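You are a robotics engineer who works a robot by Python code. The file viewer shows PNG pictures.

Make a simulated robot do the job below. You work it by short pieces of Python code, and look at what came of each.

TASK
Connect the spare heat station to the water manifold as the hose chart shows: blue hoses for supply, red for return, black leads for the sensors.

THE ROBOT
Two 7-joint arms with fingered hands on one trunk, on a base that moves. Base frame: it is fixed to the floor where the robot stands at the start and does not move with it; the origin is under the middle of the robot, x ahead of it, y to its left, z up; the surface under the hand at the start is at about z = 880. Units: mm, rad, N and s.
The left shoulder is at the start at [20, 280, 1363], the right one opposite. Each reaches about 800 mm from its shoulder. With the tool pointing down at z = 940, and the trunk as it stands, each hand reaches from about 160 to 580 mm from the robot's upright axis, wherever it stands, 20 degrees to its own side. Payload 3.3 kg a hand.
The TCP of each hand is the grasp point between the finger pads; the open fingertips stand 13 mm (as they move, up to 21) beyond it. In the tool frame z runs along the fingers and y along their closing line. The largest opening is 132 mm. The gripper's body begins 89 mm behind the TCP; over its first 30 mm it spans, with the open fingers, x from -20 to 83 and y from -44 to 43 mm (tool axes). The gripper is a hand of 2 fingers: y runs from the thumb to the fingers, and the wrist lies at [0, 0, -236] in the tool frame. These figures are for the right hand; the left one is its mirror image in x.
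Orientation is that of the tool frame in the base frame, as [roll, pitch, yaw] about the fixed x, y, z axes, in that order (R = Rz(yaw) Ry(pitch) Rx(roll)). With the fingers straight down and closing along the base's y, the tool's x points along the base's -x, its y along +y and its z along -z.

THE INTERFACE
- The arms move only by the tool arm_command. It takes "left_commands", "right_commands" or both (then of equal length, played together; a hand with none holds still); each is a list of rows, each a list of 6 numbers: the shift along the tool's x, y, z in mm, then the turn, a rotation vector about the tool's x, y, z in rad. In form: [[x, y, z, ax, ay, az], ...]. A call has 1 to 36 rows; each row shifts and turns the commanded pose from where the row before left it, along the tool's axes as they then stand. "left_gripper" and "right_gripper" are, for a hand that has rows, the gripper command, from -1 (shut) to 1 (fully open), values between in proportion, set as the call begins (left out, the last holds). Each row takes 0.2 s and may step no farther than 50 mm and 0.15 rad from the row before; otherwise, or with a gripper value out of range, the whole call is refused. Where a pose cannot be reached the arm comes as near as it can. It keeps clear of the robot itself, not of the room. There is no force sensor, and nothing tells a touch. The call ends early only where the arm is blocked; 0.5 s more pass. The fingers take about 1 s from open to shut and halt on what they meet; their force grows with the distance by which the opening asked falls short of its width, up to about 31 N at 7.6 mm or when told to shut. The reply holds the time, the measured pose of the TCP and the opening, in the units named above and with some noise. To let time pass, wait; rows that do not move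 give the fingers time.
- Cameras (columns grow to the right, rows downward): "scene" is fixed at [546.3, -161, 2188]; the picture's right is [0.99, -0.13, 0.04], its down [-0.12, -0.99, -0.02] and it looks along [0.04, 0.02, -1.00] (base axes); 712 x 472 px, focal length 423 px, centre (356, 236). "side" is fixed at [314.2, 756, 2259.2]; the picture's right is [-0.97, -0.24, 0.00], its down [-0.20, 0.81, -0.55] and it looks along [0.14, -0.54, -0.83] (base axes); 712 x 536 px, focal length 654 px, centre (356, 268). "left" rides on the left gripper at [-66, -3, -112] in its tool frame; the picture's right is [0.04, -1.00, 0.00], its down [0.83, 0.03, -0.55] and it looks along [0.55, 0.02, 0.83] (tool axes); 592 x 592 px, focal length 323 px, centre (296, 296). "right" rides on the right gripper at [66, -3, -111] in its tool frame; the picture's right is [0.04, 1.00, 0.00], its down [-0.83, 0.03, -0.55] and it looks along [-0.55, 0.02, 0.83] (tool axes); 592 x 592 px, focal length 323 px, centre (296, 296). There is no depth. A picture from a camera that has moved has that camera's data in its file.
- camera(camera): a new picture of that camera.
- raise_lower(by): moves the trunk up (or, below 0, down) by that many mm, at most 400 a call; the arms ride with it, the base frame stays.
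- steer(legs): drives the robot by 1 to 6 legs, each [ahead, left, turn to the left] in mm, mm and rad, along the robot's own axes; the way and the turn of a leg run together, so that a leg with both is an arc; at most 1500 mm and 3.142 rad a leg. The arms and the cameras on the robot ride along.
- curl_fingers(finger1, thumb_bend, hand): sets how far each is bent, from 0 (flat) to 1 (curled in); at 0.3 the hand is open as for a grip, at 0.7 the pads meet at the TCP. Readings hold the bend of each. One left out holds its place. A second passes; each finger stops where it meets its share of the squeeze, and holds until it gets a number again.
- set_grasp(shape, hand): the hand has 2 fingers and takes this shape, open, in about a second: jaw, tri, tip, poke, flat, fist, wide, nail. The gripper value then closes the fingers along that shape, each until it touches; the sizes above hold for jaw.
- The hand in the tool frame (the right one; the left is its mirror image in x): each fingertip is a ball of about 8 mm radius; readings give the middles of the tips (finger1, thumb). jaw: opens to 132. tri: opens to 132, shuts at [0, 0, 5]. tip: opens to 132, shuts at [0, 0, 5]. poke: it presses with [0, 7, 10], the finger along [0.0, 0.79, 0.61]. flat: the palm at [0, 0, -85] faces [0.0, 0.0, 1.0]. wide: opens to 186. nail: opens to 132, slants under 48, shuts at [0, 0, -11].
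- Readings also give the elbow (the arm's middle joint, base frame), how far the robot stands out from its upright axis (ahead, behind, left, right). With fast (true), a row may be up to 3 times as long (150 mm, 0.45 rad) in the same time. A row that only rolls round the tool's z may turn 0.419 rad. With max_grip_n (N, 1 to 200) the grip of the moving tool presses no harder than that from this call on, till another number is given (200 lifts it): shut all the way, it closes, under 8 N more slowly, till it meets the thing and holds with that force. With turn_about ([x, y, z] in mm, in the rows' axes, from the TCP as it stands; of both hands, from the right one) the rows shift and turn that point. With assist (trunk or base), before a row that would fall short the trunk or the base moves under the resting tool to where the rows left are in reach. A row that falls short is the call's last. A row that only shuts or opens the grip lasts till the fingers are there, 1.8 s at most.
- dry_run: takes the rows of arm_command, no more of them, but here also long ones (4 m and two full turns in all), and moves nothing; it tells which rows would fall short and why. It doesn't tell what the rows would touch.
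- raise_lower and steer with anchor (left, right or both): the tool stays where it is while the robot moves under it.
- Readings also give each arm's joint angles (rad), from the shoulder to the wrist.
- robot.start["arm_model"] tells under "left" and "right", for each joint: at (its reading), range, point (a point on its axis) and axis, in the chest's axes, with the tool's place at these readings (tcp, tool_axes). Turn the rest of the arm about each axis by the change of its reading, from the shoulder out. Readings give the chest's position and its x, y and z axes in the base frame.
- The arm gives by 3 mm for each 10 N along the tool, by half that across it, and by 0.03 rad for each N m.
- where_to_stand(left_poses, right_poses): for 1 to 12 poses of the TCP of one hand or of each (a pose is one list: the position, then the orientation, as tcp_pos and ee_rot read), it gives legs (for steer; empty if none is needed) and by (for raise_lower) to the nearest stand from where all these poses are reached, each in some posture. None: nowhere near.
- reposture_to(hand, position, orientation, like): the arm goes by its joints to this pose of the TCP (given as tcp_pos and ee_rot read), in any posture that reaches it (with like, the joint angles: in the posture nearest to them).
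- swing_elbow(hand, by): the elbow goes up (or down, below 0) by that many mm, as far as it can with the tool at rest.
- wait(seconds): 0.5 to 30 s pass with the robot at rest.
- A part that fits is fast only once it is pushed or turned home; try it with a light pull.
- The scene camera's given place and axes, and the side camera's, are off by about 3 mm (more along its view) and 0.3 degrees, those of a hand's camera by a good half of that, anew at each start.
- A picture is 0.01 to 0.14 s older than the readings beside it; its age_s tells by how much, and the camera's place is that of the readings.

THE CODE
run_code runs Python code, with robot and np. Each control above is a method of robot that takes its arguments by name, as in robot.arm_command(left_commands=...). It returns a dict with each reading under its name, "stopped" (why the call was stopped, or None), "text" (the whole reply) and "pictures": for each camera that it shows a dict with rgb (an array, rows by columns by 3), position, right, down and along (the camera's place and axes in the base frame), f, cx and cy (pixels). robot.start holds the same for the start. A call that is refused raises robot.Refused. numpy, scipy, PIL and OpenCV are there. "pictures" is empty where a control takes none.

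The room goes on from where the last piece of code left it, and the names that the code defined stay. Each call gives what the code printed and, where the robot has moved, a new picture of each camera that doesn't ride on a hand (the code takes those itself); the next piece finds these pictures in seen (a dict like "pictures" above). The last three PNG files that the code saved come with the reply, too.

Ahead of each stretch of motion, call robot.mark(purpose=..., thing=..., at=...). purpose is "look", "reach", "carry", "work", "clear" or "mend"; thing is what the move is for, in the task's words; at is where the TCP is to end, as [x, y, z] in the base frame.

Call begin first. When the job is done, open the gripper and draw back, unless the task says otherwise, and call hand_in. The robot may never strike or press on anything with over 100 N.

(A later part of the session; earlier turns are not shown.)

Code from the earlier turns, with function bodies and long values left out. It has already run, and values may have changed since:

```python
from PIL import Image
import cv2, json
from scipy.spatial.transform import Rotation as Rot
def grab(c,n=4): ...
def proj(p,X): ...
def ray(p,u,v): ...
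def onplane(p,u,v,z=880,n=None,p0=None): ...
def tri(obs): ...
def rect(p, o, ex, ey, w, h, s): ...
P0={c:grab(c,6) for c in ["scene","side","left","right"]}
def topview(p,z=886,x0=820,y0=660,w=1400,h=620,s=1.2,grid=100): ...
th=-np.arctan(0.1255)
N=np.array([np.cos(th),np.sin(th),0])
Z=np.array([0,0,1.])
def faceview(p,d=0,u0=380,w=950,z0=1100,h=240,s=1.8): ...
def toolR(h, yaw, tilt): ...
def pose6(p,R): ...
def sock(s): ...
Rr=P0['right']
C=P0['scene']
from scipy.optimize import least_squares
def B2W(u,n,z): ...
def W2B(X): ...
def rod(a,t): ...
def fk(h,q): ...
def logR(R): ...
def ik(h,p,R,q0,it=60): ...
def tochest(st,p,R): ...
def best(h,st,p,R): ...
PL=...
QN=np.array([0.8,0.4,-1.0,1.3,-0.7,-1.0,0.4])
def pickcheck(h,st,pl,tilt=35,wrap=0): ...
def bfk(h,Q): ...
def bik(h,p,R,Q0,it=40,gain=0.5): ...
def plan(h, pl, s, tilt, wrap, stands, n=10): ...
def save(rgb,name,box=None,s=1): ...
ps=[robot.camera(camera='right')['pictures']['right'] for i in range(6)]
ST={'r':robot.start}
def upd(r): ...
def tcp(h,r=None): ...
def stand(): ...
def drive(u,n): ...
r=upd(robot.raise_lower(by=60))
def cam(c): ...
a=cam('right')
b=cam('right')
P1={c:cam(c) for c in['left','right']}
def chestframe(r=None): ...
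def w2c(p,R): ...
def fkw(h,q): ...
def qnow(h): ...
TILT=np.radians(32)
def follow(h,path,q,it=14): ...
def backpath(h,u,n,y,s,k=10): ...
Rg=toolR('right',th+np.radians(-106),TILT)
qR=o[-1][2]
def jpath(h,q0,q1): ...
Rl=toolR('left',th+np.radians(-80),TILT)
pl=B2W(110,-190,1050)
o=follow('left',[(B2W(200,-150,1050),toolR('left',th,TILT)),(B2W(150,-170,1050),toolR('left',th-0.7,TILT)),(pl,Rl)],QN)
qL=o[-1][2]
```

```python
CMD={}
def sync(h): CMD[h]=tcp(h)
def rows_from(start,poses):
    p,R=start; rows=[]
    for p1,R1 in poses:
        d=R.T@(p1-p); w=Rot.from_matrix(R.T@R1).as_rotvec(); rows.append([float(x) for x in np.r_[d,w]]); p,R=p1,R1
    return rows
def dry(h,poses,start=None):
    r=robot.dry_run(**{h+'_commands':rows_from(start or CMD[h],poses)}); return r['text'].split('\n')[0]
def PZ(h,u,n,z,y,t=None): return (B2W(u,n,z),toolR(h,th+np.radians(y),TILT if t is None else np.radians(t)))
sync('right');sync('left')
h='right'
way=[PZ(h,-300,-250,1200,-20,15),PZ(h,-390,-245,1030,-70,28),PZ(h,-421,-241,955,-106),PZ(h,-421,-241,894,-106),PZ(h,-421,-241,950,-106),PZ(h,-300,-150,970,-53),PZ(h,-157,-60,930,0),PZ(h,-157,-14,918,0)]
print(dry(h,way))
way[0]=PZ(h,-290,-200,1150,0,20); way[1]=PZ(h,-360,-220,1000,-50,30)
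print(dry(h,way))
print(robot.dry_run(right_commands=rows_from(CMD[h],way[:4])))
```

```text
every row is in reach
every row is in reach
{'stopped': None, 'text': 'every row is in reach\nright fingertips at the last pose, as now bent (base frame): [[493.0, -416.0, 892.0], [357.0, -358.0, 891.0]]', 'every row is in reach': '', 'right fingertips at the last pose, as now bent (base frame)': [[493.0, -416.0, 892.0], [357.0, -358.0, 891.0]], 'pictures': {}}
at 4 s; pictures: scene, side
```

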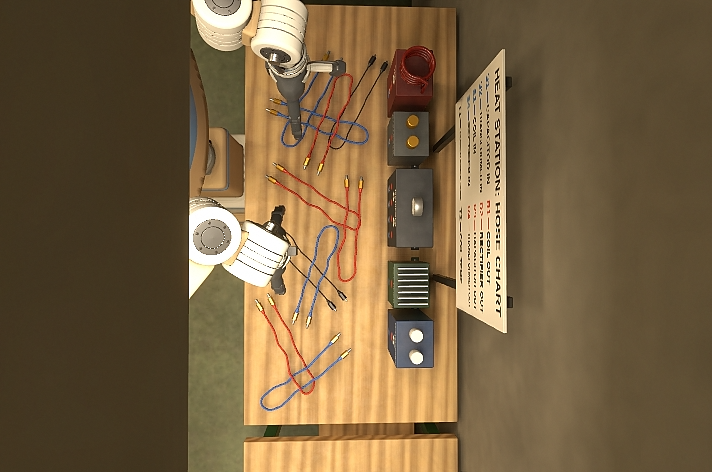

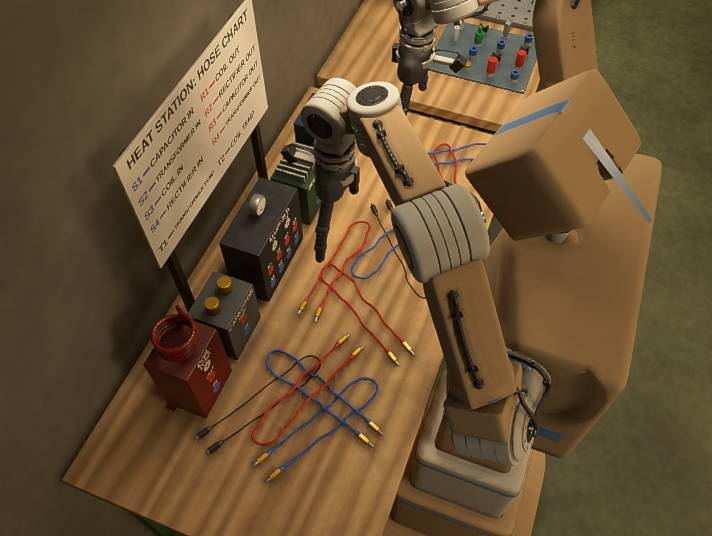

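```python
from scipy.interpolate import PchipInterpolator
def V2P(h,v):
    v=list(v)+[0.]*(6-len(v))
    return B2W(*v[:3]),Rot.from_euler('ZXY',[th+np.radians(v[3]),np.radians(v[5]),-np.radians(v[4])]).as_matrix()@toolR(h,0,0)
YAW={'left':-180.,'right':0.}
def P2V(h,P,ref=None):
    e=Rot.from_matrix(P[1]@toolR(h,0,0).T).as_euler('ZXY'); y=np.degrees(e[0]-th); ref=YAW[h] if ref is None else ref
    y=ref+(y-ref+180)%360-180
    return np.r_[W2B(P[0]),y,-np.degrees(e[2]),np.degrees(e[1])]
def cur(h): return P2V(h,CMD[h])
def meas(h): return P2V(h,tcp(h))
def mkpath(h,way,v=45,w=0.14,ease=True):
    W=np.array([cur(h)]+[list(x)+[0.]*(6-len(x)) for x in way],float)
    def cost(A): d=np.diff(A,axis=0); return np.maximum(np.linalg.norm(d[:,:3],axis=1)/v,np.radians(np.linalg.norm(d[:,3:],axis=1))/w)
    s=np.r_[0,np.cumsum(cost(W)+1e-3)]
    f=PchipInterpolator(s,W); ss=np.linspace(0,s[-1],400); c=np.r_[0,np.cumsum(cost(f(ss))+1e-9)]
    n=1
    while True:
        sp=np.ones(n)
        if ease and n>=3: sp[0]=0.5; sp[-1]=0.4
        if ease and n>=8: sp[0]=0.4; sp[1]=0.8; sp[-2]=0.65; sp[-1]=0.3
        if sp.sum()>=c[-1]: break
        n+=1
    t=np.cumsum(sp)/sp.sum()*c[-1]
    return f(np.interp(t,c,ss))
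def gval(wd): return float(np.clip(wd/66.-1,-1,1))
def go(h,way,grip=None,v=45,w=0.14,test=True,quiet=False,hold=0,**kw):
    Vs=mkpath(h,way,v,w); Vs=np.vstack([Vs]+[Vs[-1:]]*hold); poses=[V2P(h,x) for x in Vs]
    if test:
        t=dry(h,poses[:36])
        if not t.startswith('every'): print('DRY:',t); raise RuntimeError('not in reach')
    for i in range(0,len(poses),36):
        a={h+'_commands':rows_from(CMD[h],poses[i:i+36])}
        if grip is not None: a[h+'_gripper']=grip
        r=upd(robot.arm_command(**a,**kw)); CMD[h]=poses[i:i+36][-1]; YAW[h]=Vs[i:i+36][-1][3]
        if r.get('stopped'): print(r['text']); raise RuntimeError('stopped')
    if not quiet: print(h,len(Vs),'rows; cmd',cur(h).round(1),'err',(meas(h)-cur(h)).round(2),'w',r[h+'_grip_width'],'q',qnow(h).round(2))
    return r
def mark(purpose,thing,v): robot.mark(purpose=purpose,thing=thing,at=[round(float(x),1) for x in B2W(*v[:3])])
np.set_printoptions(suppress=True,linewidth=160)
print(cur('right'),cur('left'))
mark('reach','blue hose for S4',(-421,-241,955))
r=go('right',[(-300,-250,1200,-20,15),(-390,-245,1030,-70,28),(-421,-241,955,-106,32)],grip=gval(32))
print(r['text'])
p=cam('right'); save(p['rgb'],'a.png',s=1.7)
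```

```text
[-194.83514338 -254.72107668 1408.5           0.30123723   -0.28647895   -0.03395612] [  93.16359143 -224.54875914 1408.4        -179.64181927    0.1145917    -0.09125215]
right 19 rows; cmd [-421. -241.  955. -106.   32.    0.] err [ 4.    1.26  1.9   0.23 -0.2  -0.03] w 31.3 q [ 1.41  0.59 -2.26  1.38 -1.29 -0.23  2.75]
t: 8.6
left_tcp_pos: [503.6, 120.4, 1408.9]
left_ee_rot: [3.14, -0.002, 3.023]
left_grip_width: 132.2
left_shape: jaw
left_bend: [0.3, 0.3]
left_fingertips: [[-0.1, 75.2, 5.4], [-0.7, -75.1, 4.8]]
left_joint angles: [2.745, -0.232, -2.285, 1.321, -0.71, 1.33, -1.396]
left_elbow: [324.7, 313.6, 1673.2]
right_tcp_pos: [427.2, -383.9, 956.9]
right_ee_rot: [-3.141, 0.555, 1.171]
right_grip_width: 31.3
right_shape: jaw
right_bend: [0.6, 0.61]
right_fingertips: [[-0.2, 24.2, 5.1], [0.1, -24.7, 5.3]]
right_joint angles: [1.407, 0.59, -2.26, 1.377, -1.29, -0.234, 2.752]
right_elbow: [372.8, -313.7, 1361.6]
right joints allow a turn about the tool's z of: [0.349, -5.76]
trunk travel left (down, up): [-704.0, 57.0]
robot x, y, heading: [156.9, 136.8, -0.117]
stands out: [445.0, 312.0, 340.0, 508.0]
chest position: [161.7, 134.5, 1420.9]
chest axes: [[0.9929, -0.1186, -0.0039], [0.1186, 0.9929, 0.0017], [0.0037, -0.0022, 1.0]]
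at 9 s; pictures: scene, side, a.png
```

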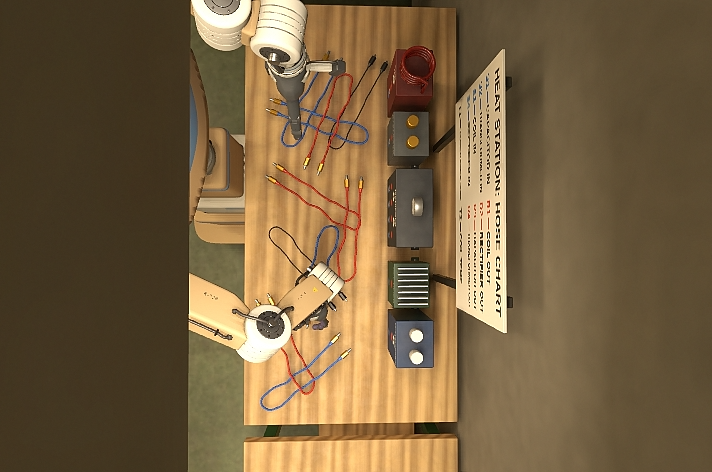

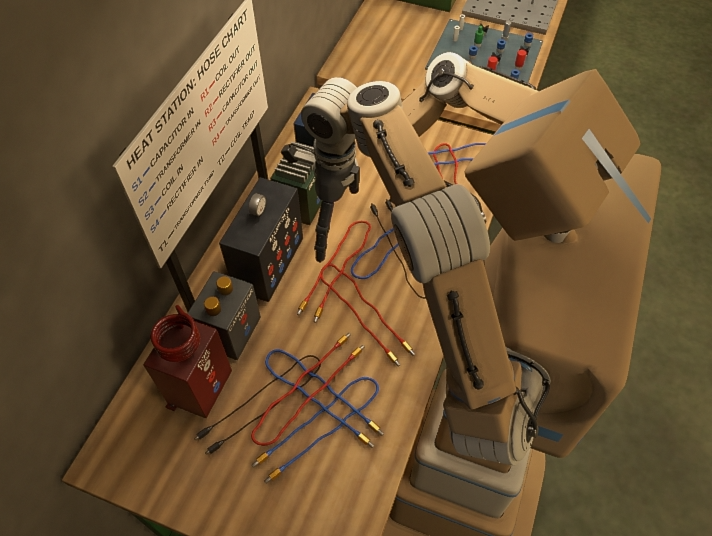

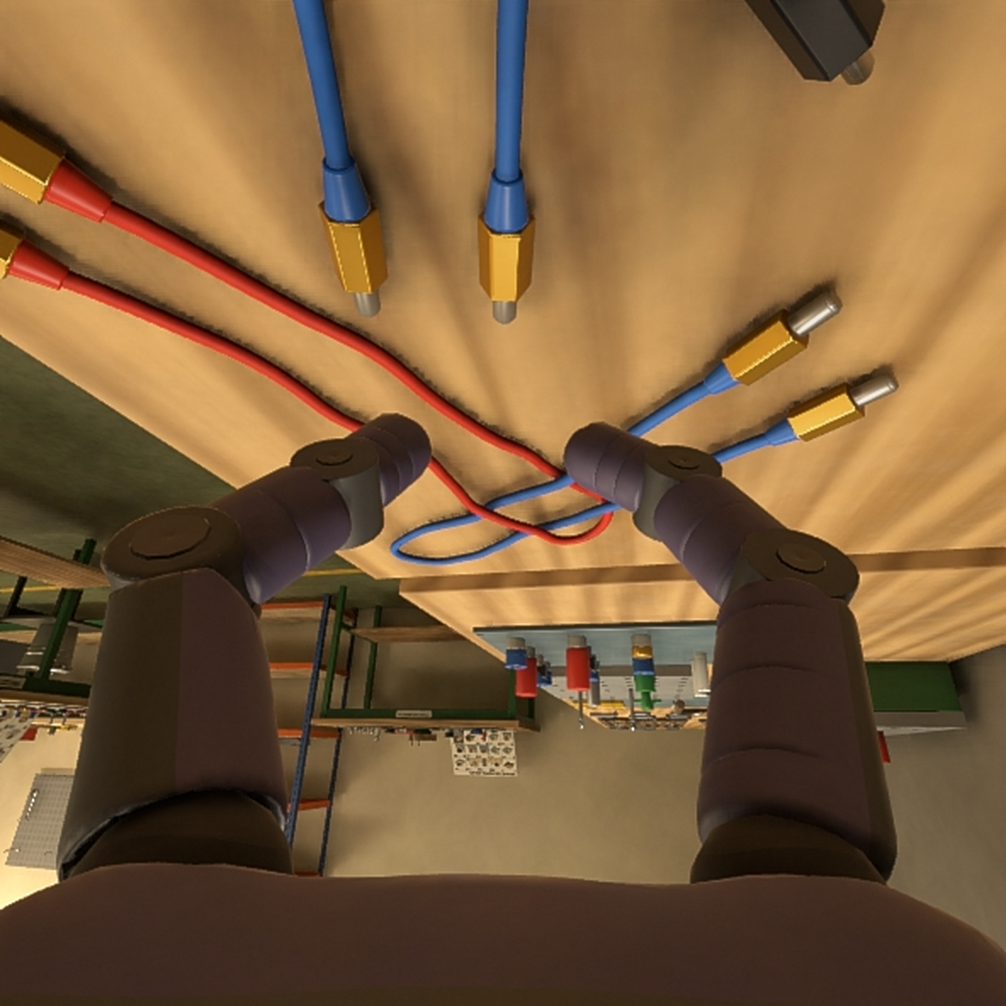

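```python
def grab(c,n=4):
    p=cam(c)
    for i in range(n-1): p['rgb']=p['rgb']+cam(c)['rgb']
    p['rgb']=p['rgb']/n; return p
def zoom(p,box,s,name=None,lines=None,grid=10,gain=1):
    x0,y0,x1,y1=[int(b) for b in box]
    M=np.array([[s,0,-x0*s+(s-1)/2],[0,s,-y0*s+(s-1)/2]],float)
    im=np.clip(cv2.warpAffine(p['rgb'],M,(int((x1-x0)*s),int((y1-y0)*s)),flags=cv2.INTER_CUBIC)*gain,0,255).astype(np.uint8).copy()
    if grid:
        for x in range((x0//grid+1)*grid,x1,grid):
            cv2.line(im,(int((x-x0)*s),0),(int((x-x0)*s),6),(255,255,255),1); cv2.putText(im,str(x),(int((x-x0)*s)-10,17),0,0.35,(255,255,255),1)
        for y in range((y0//grid+1)*grid,y1,grid):
            cv2.line(im,(0,int((y-y0)*s)),(6,int((y-y0)*s)),(255,255,255),1); cv2.putText(im,str(y),(8,int((y-y0)*s)+4),0,0.35,(255,255,255),1)
    for pts,col in (lines or []):
        uv=((proj(p,pts)-[x0,y0])*s-0.5)
        if len(uv)==1: cv2.drawMarker(im,tuple(int(round(t)) for t in uv[0]),col,0,9,1)
        else: cv2.polylines(im,[(uv*16).astype(np.int32)],False,col,1,cv2.LINE_AA,4)
    if name: Image.fromarray(im).save(name)
    return im
pa=grab('right'); sync('right')
zoom(pa,(265,85,335,200),9,'a.png'); zoom(pa,(405,155,540,270),8,'b.png'); zoom(pa,(425,0,535,60),8,'c.png',gain=2)
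print({k:v for k,v in pa.items() if k!='rgb'})
T,A=tcp('right'); print(A.T@(pa['position']-T),A.T@pa['right'],A.T@pa['down'],A.T@pa['along'])
```

```text
{'position': array([ 468.9, -277.6, 1017.6]), 'right': array([ 0.9337, -0.3574, -0.0233]), 'down': array([-0.1291, -0.3966,  0.9089]), 'along': array([-0.3341, -0.8456, -0.4165]), 'f': 323.0, 'cx': 296.0, 'cy': 296.0, 'age_s': 0.022}
[  65.02909147   -3.02989921 -111.73677539] [0.04135219 0.99918063 0.0011842 ] [-0.83213523  0.03512167 -0.55351153] [-0.55305211  0.02187419  0.83294016]
at 9 s; pictures: a.png, b.png, c.png
```

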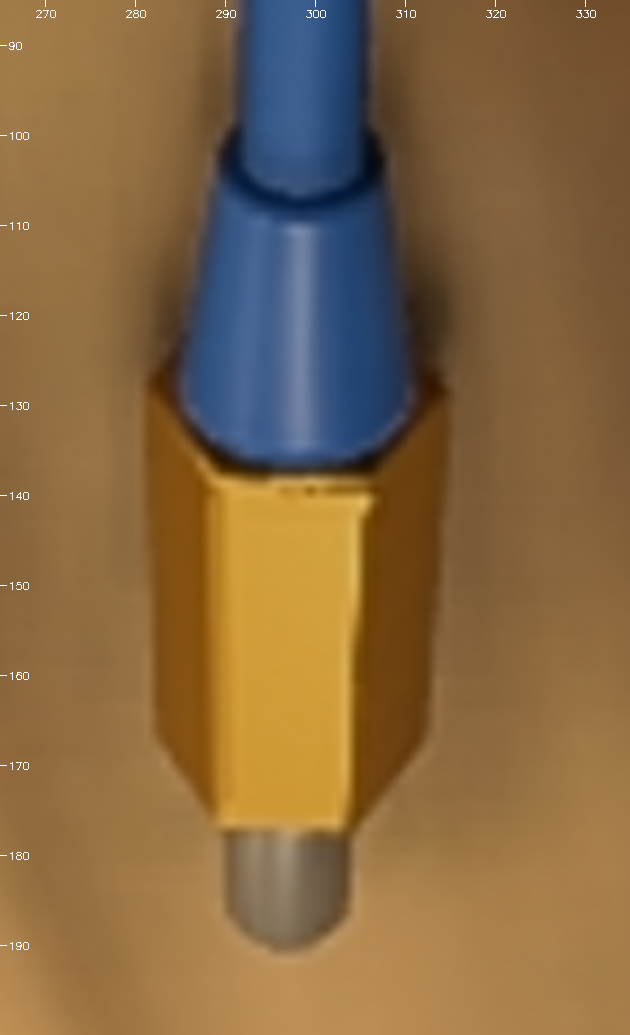

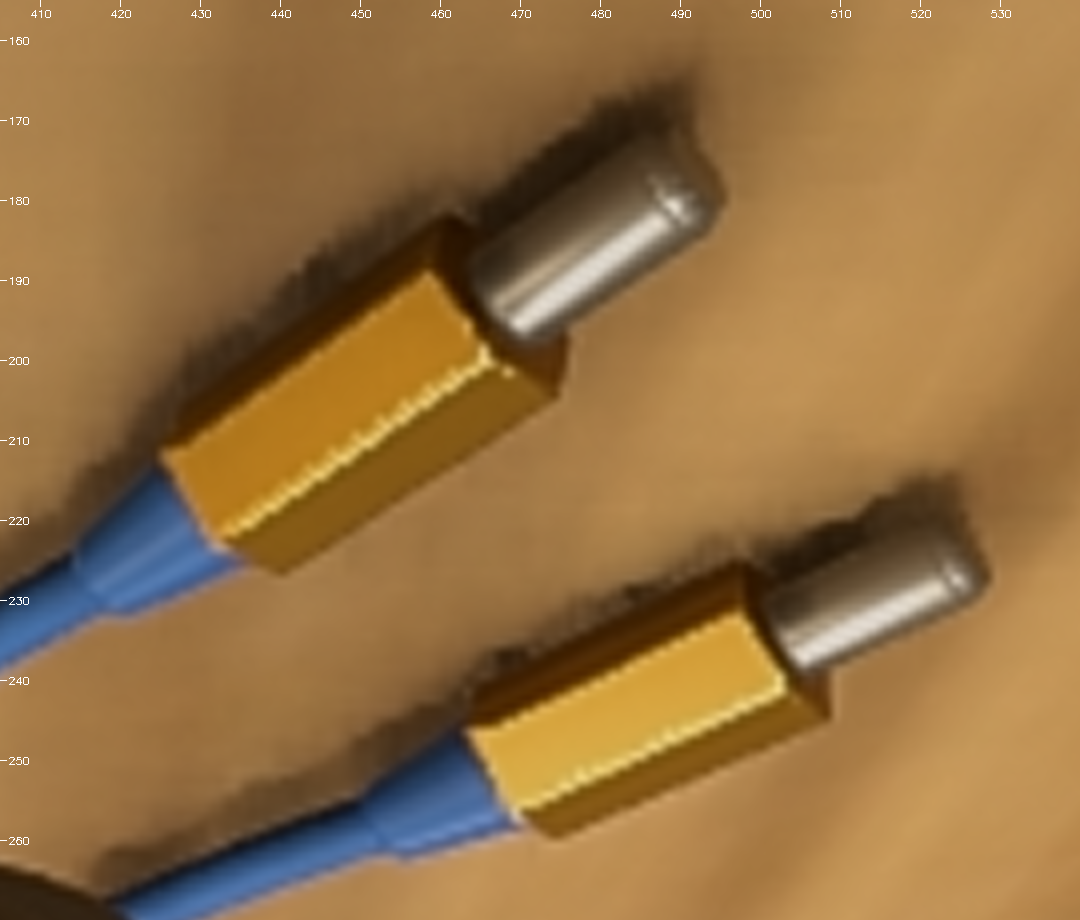

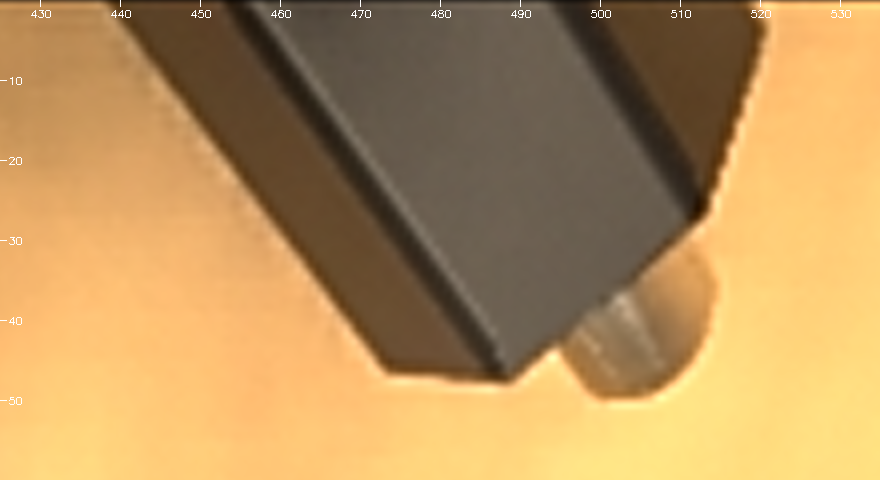

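```python
from scipy.optimize import minimize
from scipy.ndimage import map_coordinates
DIM={'hose':dict(R=7.5,L=24.,pr=3.5,pl=13.,c0=5.8,c1=3.7,cl=12.),'lead':dict(R=7.5,L=22.,pr=3.,pl=6.,c0=5.,c1=2.5,cl=12.)}
def plugR(x): return Rot.from_euler('ZYX',[th+np.radians(x[3]),-np.radians(x[4]),np.radians(x[5])]).as_matrix()  # x=(u,n,z,yaw,pitch up,roll)
def inside(Pt,D):
    a=Pt[...,0]; r=np.hypot(Pt[...,1],Pt[...,2]); ap=D['R']*0.866-0.15; y=np.abs(Pt[...,1]); z=np.abs(Pt[...,2]); H=D['L']/2
    return ((np.abs(a)<H-0.1)&(z<ap)&(0.866*y+0.5*z<ap))|((a>H-0.2)&(a<H+D['pl']-1)&(r<D['pr']-0.15))|((a<-H+0.2)&(a>-H-D['cl']+0.1)&(r<D['c0']+(D['c1']-D['c0'])*(-H-a)/D['cl']-0.15))|((a<-H)&(a>-H-D['cl']-25)&(r<D['c1']-1.2))
def edges(D,c,parts='hpc'):
    H=D['L']/2; V=np.array([[0,D['R']*np.cos(k*np.pi/3),D['R']*np.sin(k*np.pi/3)] for k in range(7)]); ex=np.array([1.,0,0]); E=[]
    def line(a,b,n): t=((np.arange(n)+0.5)/n)[:,None]; E.append(a+(b-a)*t)
    if 'h' in parts:
      for k in range(6):
        line(V[k]-H*ex,V[k]+H*ex,14)
        for s in(-1,1): line(V[k]+s*H*ex,V[k+1]+s*H*ex,6)
    a0=np.arctan2(c[2],c[1]); rc=np.hypot(c[1],c[2])
    def circ(a,r,ang): return np.stack([a+0*ang,r*np.cos(ang),r*np.sin(ang)],1)
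    def sil(xa,ra,xb,rb,n):
        rr=ra+(rb-ra)*(c[0]-xa)/(xb-xa); dl=np.arccos(np.clip(rr/rc,-1,1))
        for s in(-1,1): line(circ(xa,ra,np.array([a0+s*dl]))[0],circ(xb,rb,np.array([a0+s*dl]))[0],n)
    if 'p' in parts:
        sil(H,D['pr'],H+D['pl']-1,D['pr'],8)
        E.append(circ(H+D['pl']-0.7,D['pr']-0.25,a0+np.linspace(-1.4,1.4,12)+(np.pi if c[0]>H+D['pl'] else 0)))
    if 'c' in parts:
        sil(-H,D['c0'],-H-D['cl'],D['c1'],7)
        E.append(circ(-H,D['c0'],a0+np.linspace(-1.5,1.5,10))); E.append(circ(-H-D['cl'],D['c1'],a0+np.linspace(-1.5,1.5,8)))
    return E
def visedges(p,x,D,parts='hpc',vis=None):
    R=plugR(x); o=B2W(*x[:3]); c=R.T@(p['position']-o); E=edges(D,c,parts)
    Pt=np.vstack(E); Tn=np.vstack([np.gradient(e,axis=0) for e in E])
    if vis is None:
        d=c-Pt; d/=np.linalg.norm(d,axis=1)[:,None]
        vis=~inside(Pt[:,None]+d[:,None]*np.arange(0.7,45,0.7)[None,:,None],D).any(1)
        if 'fing' in p:
            uv=proj(p,Pt@R.T+o); vis&=map_coordinates(p['fing'],[uv[:,1]-.5,uv[:,0]-.5],order=0)==0
    return Pt[vis]@R.T+o,Tn[vis]@R.T,vis
def grads(p,sig):
    k=('g',sig)
    if k not in p:
        I=np.sqrt(np.asarray(p['rgb'],np.float32)+8)*12; I=cv2.GaussianBlur(I,(0,0),sig)
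        p[k]=np.stack([cv2.Sobel(I,cv2.CV_32F,1,0,ksize=1)/2,cv2.Sobel(I,cv2.CV_32F,0,1,ksize=1)/2],-1).reshape(I.shape[0],I.shape[1],6)
    return p[k]
def samp(G,uv):
    # cubic (Catmull-Rom) sampling
    x=np.clip(uv[:,0]-.5,1,G.shape[1]-3); y=np.clip(uv[:,1]-.5,1,G.shape[0]-3); i=x.astype(int);j=y.astype(int)
    def wt(t): return np.stack([-.5*t**3+t**2-.5*t,1.5*t**3-2.5*t**2+1,-1.5*t**3+2*t**2+.5*t,.5*t**3-.5*t**2],1)
    o=np.arange(-1,3); return np.einsum('na,nb,nabc->nc',wt(y-j),wt(x-i),G[(j[:,None]+o)[:,:,None],(i[:,None]+o)[:,None,:]])
def escore(p,X,Tn,sig):
    uv=proj(p,X); t=proj(p,X+Tn*0.1)-uv; t/=np.linalg.norm(t,axis=1)[:,None]+1e-9
    g=samp(grads(p,sig),uv).reshape(-1,3,2); m=np.linalg.norm(g[:,:,0]*t[:,1:2]-g[:,:,1]*t[:,0:1],axis=1)*sig
    return np.log1p(m/6).mean()
def fitplug(views,x0,D,free=(0,1,3),dims=(),sigs=(2.0,1.2,0.7),parts='hpc',flat=False):
    x=np.array(x0,float); D=dict(D); free=list(free); sc=np.array([1,1,1,3,3,6.])[free]
    for sig in sigs:
        vs=[visedges(p,x,D,parts)[2] for p in views]
        def un(z):
            xx=x.copy(); xx[free]+=z[:len(free)]*sc; DD=dict(D)
            for k,d in enumerate(dims): DD[d]+=z[len(free)+k]*0.5
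            return xx,DD
        def f(z):
            xx,DD=un(z); return -np.mean([escore(p,*visedges(p,xx,DD,parts,v)[:2],sig) for p,v in zip(views,vs)])
        n=len(free)+len(dims)
        o=minimize(f,np.zeros(n),method='Nelder-Mead',options=dict(initial_simplex=np.vstack([np.zeros(n),np.eye(n)*sig*0.5]),xatol=0.02,fatol=1e-4,maxfev=300*n,adaptive=True))
        x,D=un(o.x)
    return x,D,-o.fun
def showplug(p,x,D,name=None,m=14,size=520,extra=None,gain=1):
    X,Tn,_=visedges(p,x,D); uv=proj(p,X); lo=uv.min(0)-m; hi=uv.max(0)+m; c=(lo+hi)/2; r=(hi-lo).max()/2; s=size/(2*int(r))
    ls=[(np.array([a-t*0.15,a+t*0.15]),(0,255,0)) for a,t in zip(X,Tn)]+(extra or [])
    im=zoom(p,(int(c[0])-int(r),int(c[1])-int(r),int(c[0])+int(r),int(c[1])+int(r)),s,name,ls,grid=20,gain=gain)
    return cv2.resize(im,(size,size))
px=np.array([(281.3,127.8),(315.1,128.9),(288.9,137.8),(306.3,138.1),(289.2,177),(303.9,177.2),(282.3,166.7),(312.8,167)])
def hexpts(z):
    R,L=z[4],z[5]; a=R*0.866; x=[z[0],z[1],880+a,z[2],z[6],z[3]]
    Pm=np.array([[-L/2,-R,0],[-L/2,R,0],[-L/2,-R/2,a],[-L/2,R/2,a],[L/2,-R/2,a],[L/2,R/2,a],[L/2,-R,0],[L/2,R,0]])
    return Pm@plugR(x).T+B2W(*x[:3])
o=least_squares(lambda z:(proj(pa,hexpts(z))-px).ravel(),[-421,-241,-106,0,7.5,24,0]); print(o.x.round(2),o.fun.round(1))
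z=o.x; D=dict(DIM['hose'],R=z[4],L=z[5])
x,D1,s=fitplug([pa],[z[0],z[1],880+.866*z[4],z[2],0,0],D,free=(0,1,3),dims=('R','L','pr','pl','c0','c1','cl'),sigs=(1.2,0.7)); print(x.round(2),D1,s)
ims=[showplug(pa,x,D1)]
for k in['B4a','B4b']:
    x0=[*PL[k][:2],886.5,PL[k][2],0,0]
    x2,_,s=fitplug([pa],x0,D1,sigs=(5,3,2,1.2,0.7)); x3,D3,s3=fitplug([pa],x2,D1,dims=('L','pl','cl'),sigs=(1.2,0.7)); print(k,x2.round(1),s,x3.round(1),D3)
    ims.append(showplug(pa,x3,D3))
    x4,_,s=fitplug([pa,P0['right'],P1['right']],x3,D3,free=(0,1,2,3),sigs=(1.2,0.7)); print(x4.round(1),s)
print(fitplug([pa,P0['right'],P1['right']],x,D1,free=(0,1,2,3),sigs=(1.2,0.7))[0].round(1))
save(np.hstack(ims),'a.png')
```

```text
[-415.89 -240.8  -104.41    0.52    7.79   22.31    1.66] [-0.3 -0.2  0.  -0.2  0.   0.1  0.   0.4  0.1 -0.5  0.7 -0.2  0.   0.  -0.5  0.7]
[-415.84 -240.9   886.75 -104.58    0.      0.  ] {'R': np.float64(7.670313245873413), 'L': np.float64(23.235559367094446), 'pr': np.float64(3.950974480270905), 'pl': np.float64(13.611004522340423), 'c0': np.float64(5.952695990216728), 'c1': np.float64(3.838854858254804), 'cl': np.float64(11.762207035672377)} 1.1948894551728233
B4a [-475.2 -161.5  886.5   48.6    0.     0. ] 1.0661019921735495 [-475.3 -161.6  886.5   48.8    0.     0. ] {'R': np.float64(7.670313245873413), 'L': np.float64(23.755264349792473), 'pr': np.float64(3.950974480270905), 'pl': np.float64(14.444886252785256), 'c0': np.float64(5.952695990216728), 'c1': np.float64(3.838854858254804), 'cl': np.float64(12.57493972533998)}
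[-474.8 -162.   886.5   48.2    0.     0. ] 0.8891402945674821
B4b [-522.3 -130.6  886.5   42.     0.     0. ] 1.1570713176058756 [-522.3 -130.6  886.5   42.5    0.     0. ] {'R': np.float64(7.670313245873413), 'L': np.float64(23.67781525824407), 'pr': np.float64(3.950974480270905), 'pl': np.float64(12.940563921937146), 'c0': np.float64(5.952695990216728), 'c1': np.float64(3.838854858254804), 'cl': np.float64(12.833960930837002)}
[-521.1 -131.2  887.2   43.1    0.     0. ] 0.9746628015283028
[-418.1 -241.5  884.1 -104.3    0.     0. ]
at 9 s; pictures: a.png
```

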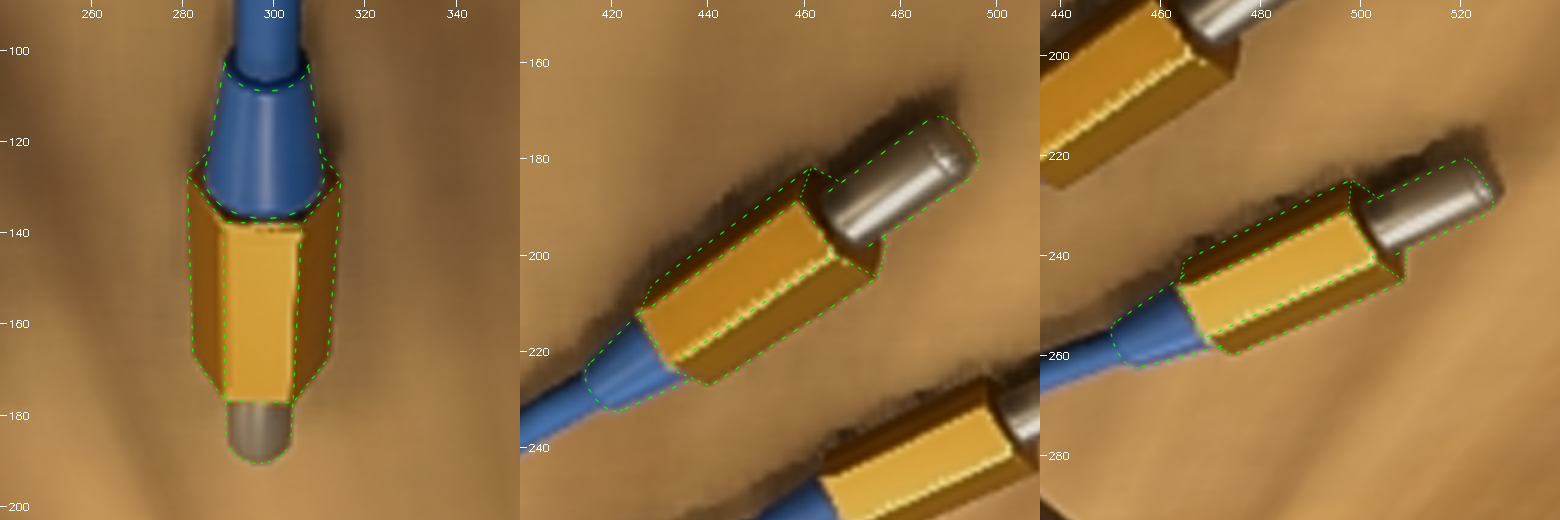

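```python
DIM['hose']=dict(R=7.7,L=23.6,pr=3.95,pl=14.,c0=5.95,c1=3.85,cl=12.2)
xp=x.copy()
def graspV(x,zt,back=1.0,tilt=32.):
    b=back+5*np.sin(np.radians(tilt)); y=np.radians(x[3])
    return [x[0]-b*np.sin(y),x[1]-b*np.cos(y),zt,x[3],tilt,0]
g=graspV(xp,898); print(g)
mark('reach','blue hose for S4',g)
r=go('right',[g],grip=gval(24),v=25)
print(r['right_fingertips'])
pb=grab('right')
x1,_,s=fitplug([pb],xp,DIM['hose']); print(x1.round(2),s)
x2,D2,s=fitplug([pa,pb],x1,DIM['hose'],free=(0,1,2,3,4,5),dims=('R','L','pr','pl'),sigs=(1.2,0.7)); print(x2.round(2),D2,s)
T,A=tcp('right')
save(np.hstack([showplug(pb,x2,D2,m=40,size=760,extra=[((T+A@np.array(t))[None],(255,255,0)) for t in r['right_fingertips']]),cv2.resize(pb['rgb'],(760,760))]),'a.png')
```

```text
[np.float64(-412.31275597029446), np.float64(-239.98109093459485), 898, np.float64(-104.57934315401165), 32.0, 0]
right 4 rows; cmd [-412.3 -240.   898.  -104.6   32.     0. ] err [-0.46 -1.4  -0.3  -0.26  0.03  0.27] w 24.5 q [ 1.2   0.52 -2.17  1.13 -1.21 -0.3   2.63]
[[-0.1, 19.9, 5.4], [-0.9, -21.4, 4.7]]
[-414.85 -240.61  886.75 -104.67    0.      0.  ] 0.9512487835049385
[-417.38 -241.17  885.01 -104.58   -0.82    3.15] {'R': np.float64(7.772749474607003), 'L': np.float64(23.8809787781895), 'pr': np.float64(3.998724822860742), 'pl': np.float64(13.839304205398307), 'c0': 5.95, 'c1': 3.85, 'cl': 12.2} 1.1285635513838064
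at 10 s; pictures: scene, side, a.png
```

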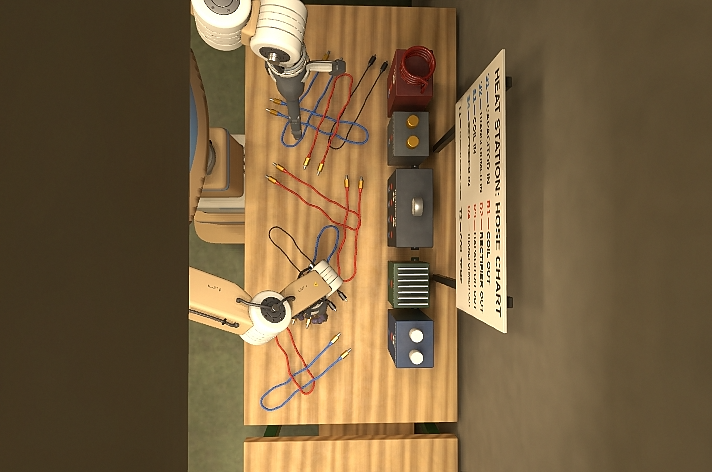

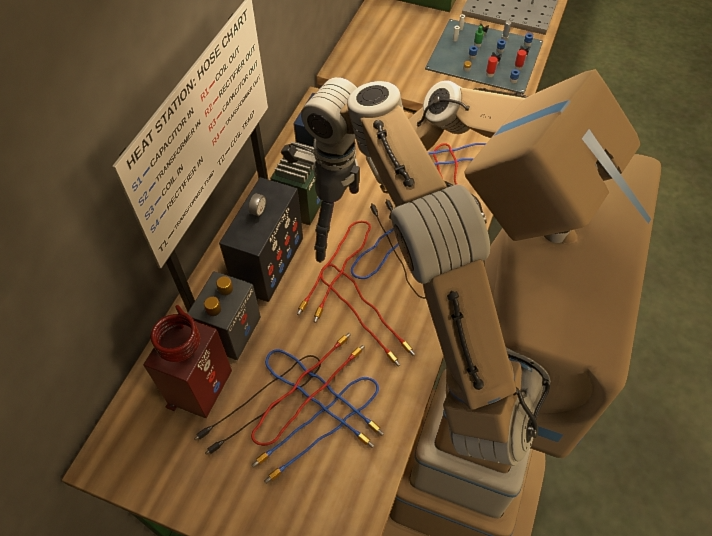

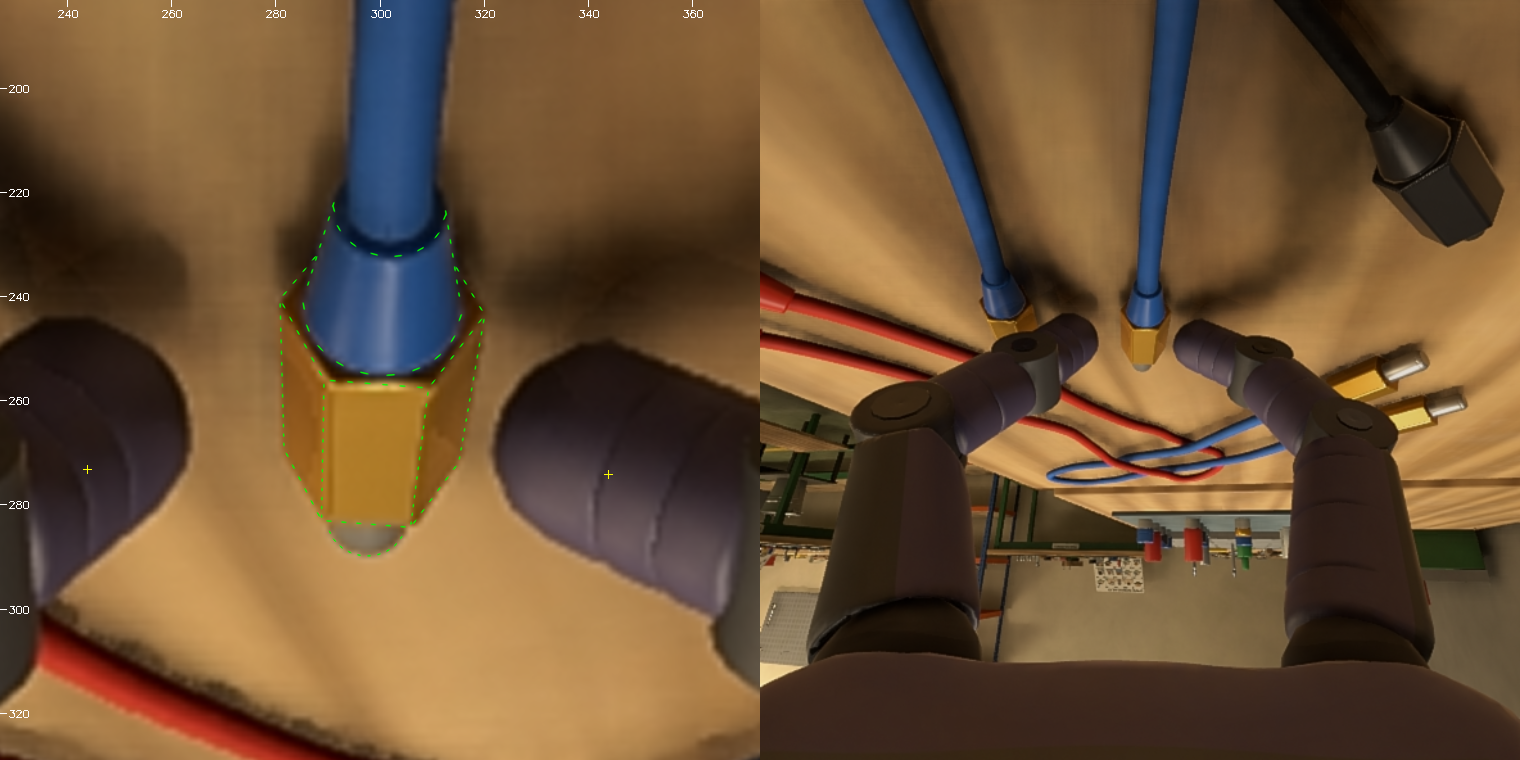

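```python
DIM['hose']=dict(R=7.8,L=24.,pr=4.,pl=14.,c0=6.,c1=3.9,cl=12.2)
MN={'left':[],'right':[]}
def logmount(h,p):
    T,A=tcp(h); MN[h].append(np.r_[A.T@(p['position']-T),A.T@p['right'],A.T@p['down'],A.T@p['along']]); return MN[h][-1]
print(logmount('right',pb).round(3))
v=cur('right'); y=np.radians(v[3]); fw=np.array([np.sin(y),np.cos(y)]); lf=np.array([np.cos(y),-np.sin(y)])
v[:2]+=fw*1.8+lf*2.9; v[2]=892.3
r=go('right',[v],v=10)
pc=grab('right'); print(logmount('right',pc).round(3),meas('right').round(1),r['right_fingertips'])
xc,_,s=fitplug([pc],x2,DIM['hose']); print(xc.round(2),s)
T,A=tcp('right')
save(showplug(pc,xc,DIM['hose'],m=40,size=760,extra=[((T+A@np.array(t))[None],(255,255,0)) for t in r['right_fingertips']]),'a.png')
```

```text
[  65.665   -2.439 -111.157    0.039    0.999    0.001   -0.832    0.033   -0.554   -0.553    0.021    0.833]
right 1 rows; cmd [-414.8 -237.6  892.3 -104.6   32.     0. ] err [-0.97 -1.86  2.3  -0.38  0.14  0.08] w 26.2 q [ 1.18  0.5  -2.17  1.08 -1.2  -0.29  2.6 ]
[  66.368   -2.629 -111.623    0.04     0.999    0.001   -0.833    0.034   -0.552   -0.552    0.021    0.834] [-415.8 -239.5  894.6 -105.    32.1    0.1] [[-0.1, 19.9, 5.4], [-0.9, -21.4, 4.7]]
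[-416.79 -241.23  885.01 -104.71   -0.82    3.15] 1.0623500688261847
at 10 s; pictures: scene, side, a.png
```

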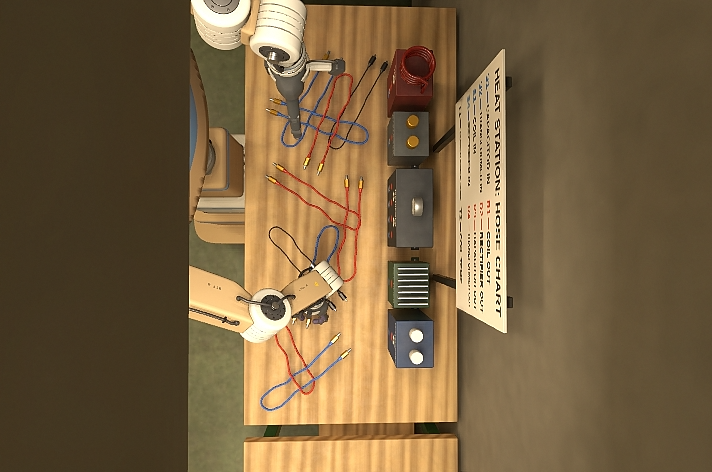

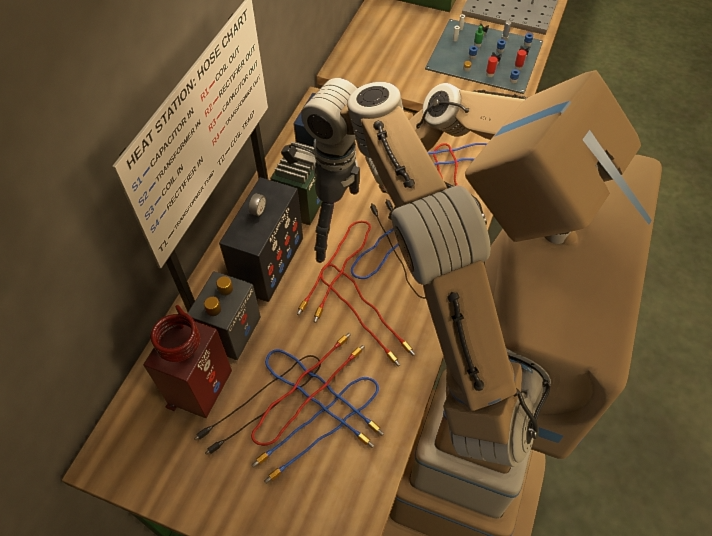

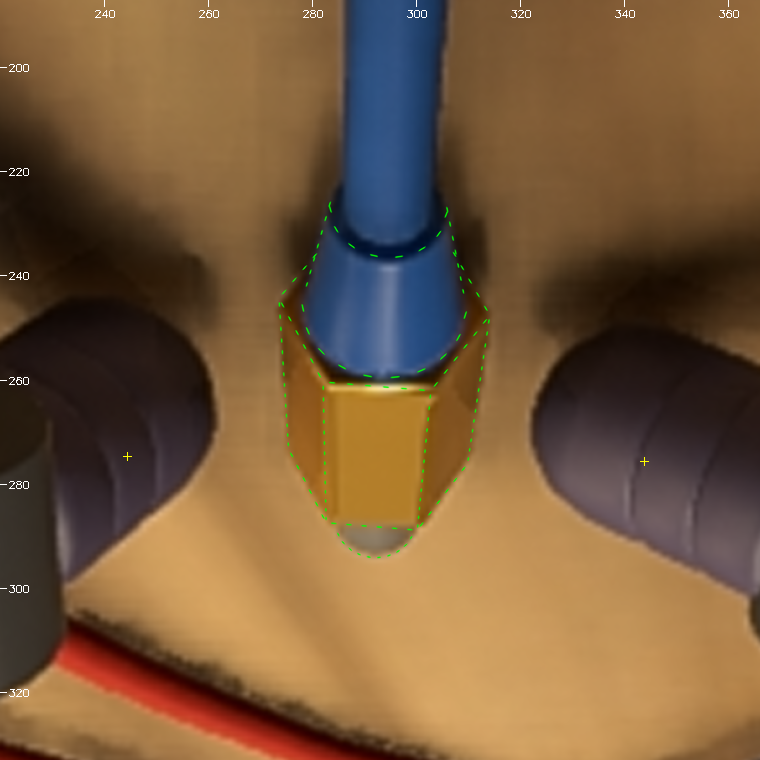

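```python
for dpt in (131,134,137):
    d=pc['along']+(291.7-296)/323*pc['right']+(268-296)/323*pc['down']; print(dpt,W2B(pc['position']+d*dpt).round(1))
v=cur('right'); v[2]=893.3
r=go('right',[v],grip=-1,hold=3,max_grip_n=20)
pd=grab('right'); print(logmount('right',pd).round(3),meas('right').round(1),r['right_fingertips'],r['right_bend'])
def fingmask(p):
    I=cv2.GaussianBlur(p['rgb'],(0,0),1.0); R_,G_,B_=I[...,0],I[...,1],I[...,2]
    m=((B_>G_*0.93)&(R_>G_*1.02)&(R_<G_*1.6)&(B_<R_*1.25)).astype(np.uint8)
    m=cv2.morphologyEx(m,cv2.MORPH_OPEN,np.ones((7,7),np.uint8)); p['fing']=cv2.dilate(m,np.ones((3,3),np.uint8)); return p
fingmask(pd)
xd,_,s=fitplug([pd],xc,DIM['hose'],free=(0,1,3,5)); print(xd.round(2),s)
xe,_,s=fitplug([pd],xd,DIM['hose'],free=(0,1,2,3,4,5),sigs=(1.2,0.7)); print(xe.round(2),s)
save(showplug(pd,xe,DIM['hose'],m=40,size=760),'a.png')
```

```text
131 [-414.4 -241.2  889.5]
134 [-416.9 -241.8  888. ]
137 [-419.5 -242.5  886.5]
right 4 rows; cmd [-414.8 -237.6  893.3 -104.6   32.     0. ] err [-1.4  -2.01  1.7  -0.32  0.26  0.08] w 8.1 q [ 1.19  0.5  -2.17  1.08 -1.2  -0.29  2.6 ]
[  66.215   -2.736 -111.682    0.04     0.999    0.      -0.834    0.033   -0.551   -0.551    0.022    0.834] [-416.2 -239.6  895.  -104.9   32.3    0.1] [[0.3, 10.5, 5.6], [-0.2, -14.9, 4.8]] [0.68, 0.67]
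[-415.98 -242.53  885.01 -104.67   -0.82    3.11] 1.025158158431105
[-418.82 -243.2   883.41 -104.81    0.32    2.8 ] 1.03425797857635
at 12 s; pictures: scene, side, a.png
```

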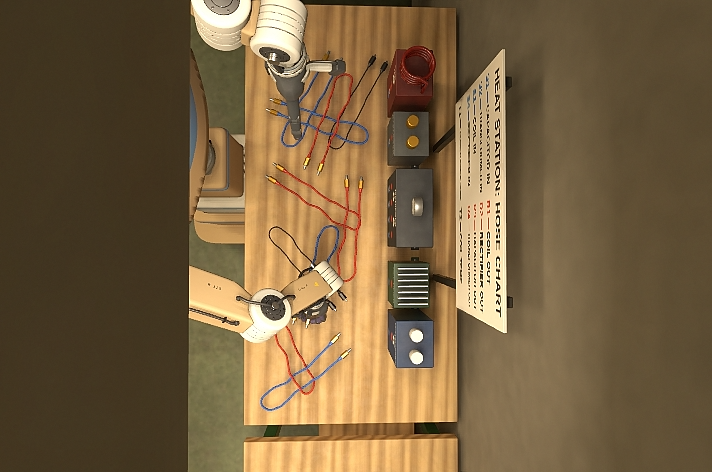

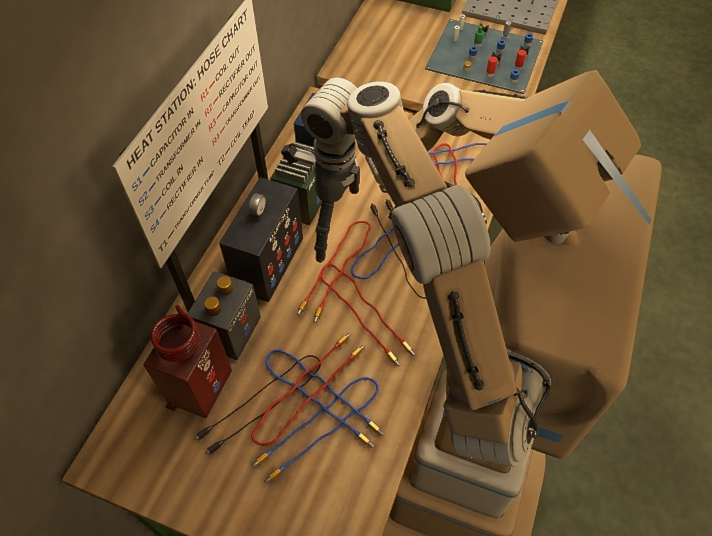

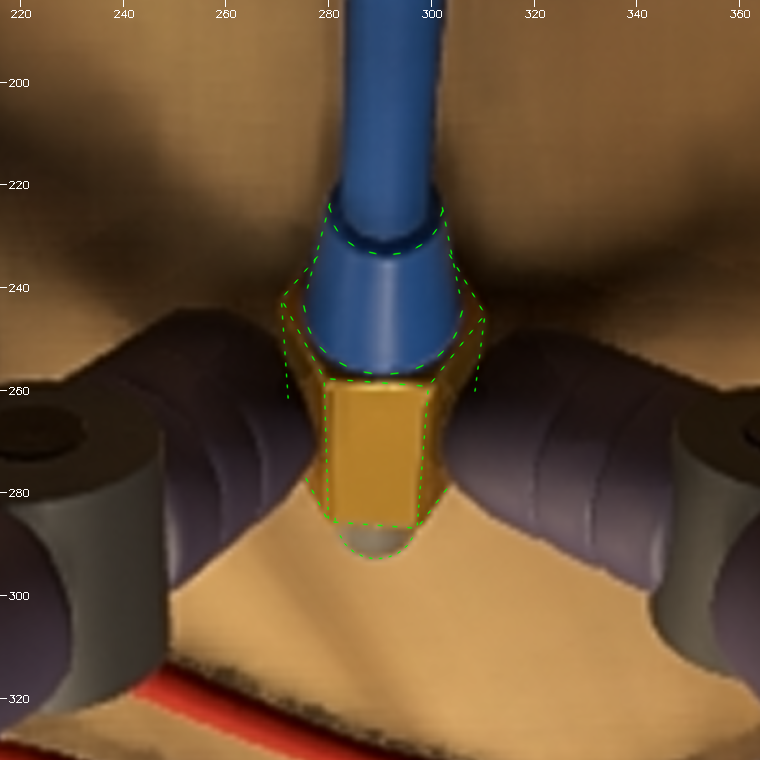

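```python
mark('mend','blue hose for S4',cur('right')-[0,0,3,0,0,0])
v=cur('right')
r=go('right',[v],grip=gval(19),hold=1)
print(meas('right').round(1),r['right_fingertips'])
v[2]=889.5; v[1]-=0.5
r=go('right',[v],hold=1)
pe=fingmask(grab('right')); print(logmount('right',pe).round(3),meas('right').round(1),r['right_fingertips'],r['right_bend'])
xe,_,s=fitplug([pe],xd,DIM['hose'],free=(0,1,3,5)); print(xe.round(2),s)
xf,_,s=fitplug([pe],xe,DIM['hose'],free=(0,1,2,3,4,5),sigs=(1.2,0.7)); print(xf.round(2),s)
save(np.hstack([showplug(pe,xf,DIM['hose'],m=40,size=700),cv2.resize(pe['rgb'][180:380,150:350],(700,700),interpolation=cv2.INTER_CUBIC)]),'a.png')
```

```text
right 2 rows; cmd [-414.8 -237.6  893.3 -104.6   32.     0. ] err [-1.84 -0.75  1.6  -0.4   0.2   0.32] w 20.3 q [ 1.19  0.5  -2.17  1.09 -1.2  -0.29  2.61]
[-416.6 -238.4  894.9 -105.    32.2    0.3] [[0.0, 17.7, 5.6], [-0.4, -19.3, 4.9]]
right 2 rows; cmd [-414.8 -238.1  889.5 -104.6   32.     0. ] err [-1.74 -0.26  5.3  -0.32  0.37  0.17] w 20.9 q [ 1.18  0.5  -2.17  1.07 -1.2  -0.28  2.6 ]
[  66.465   -1.758 -111.525    0.04     0.999    0.      -0.832    0.033   -0.553   -0.553    0.022    0.833] [-416.5 -238.4  894.8 -104.9   32.4    0.2] [[-0.3, 18.4, 4.9], [-0.4, -19.3, 4.9]] [0.64, 0.63]
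[-417.58 -240.55  885.01 -104.99   -0.82    3.3 ] 1.0619009876857575
[-418.76 -240.86  884.36 -104.99   -0.57    3.18] 1.0626352057686448
at 14 s; pictures: scene, side, a.png
```

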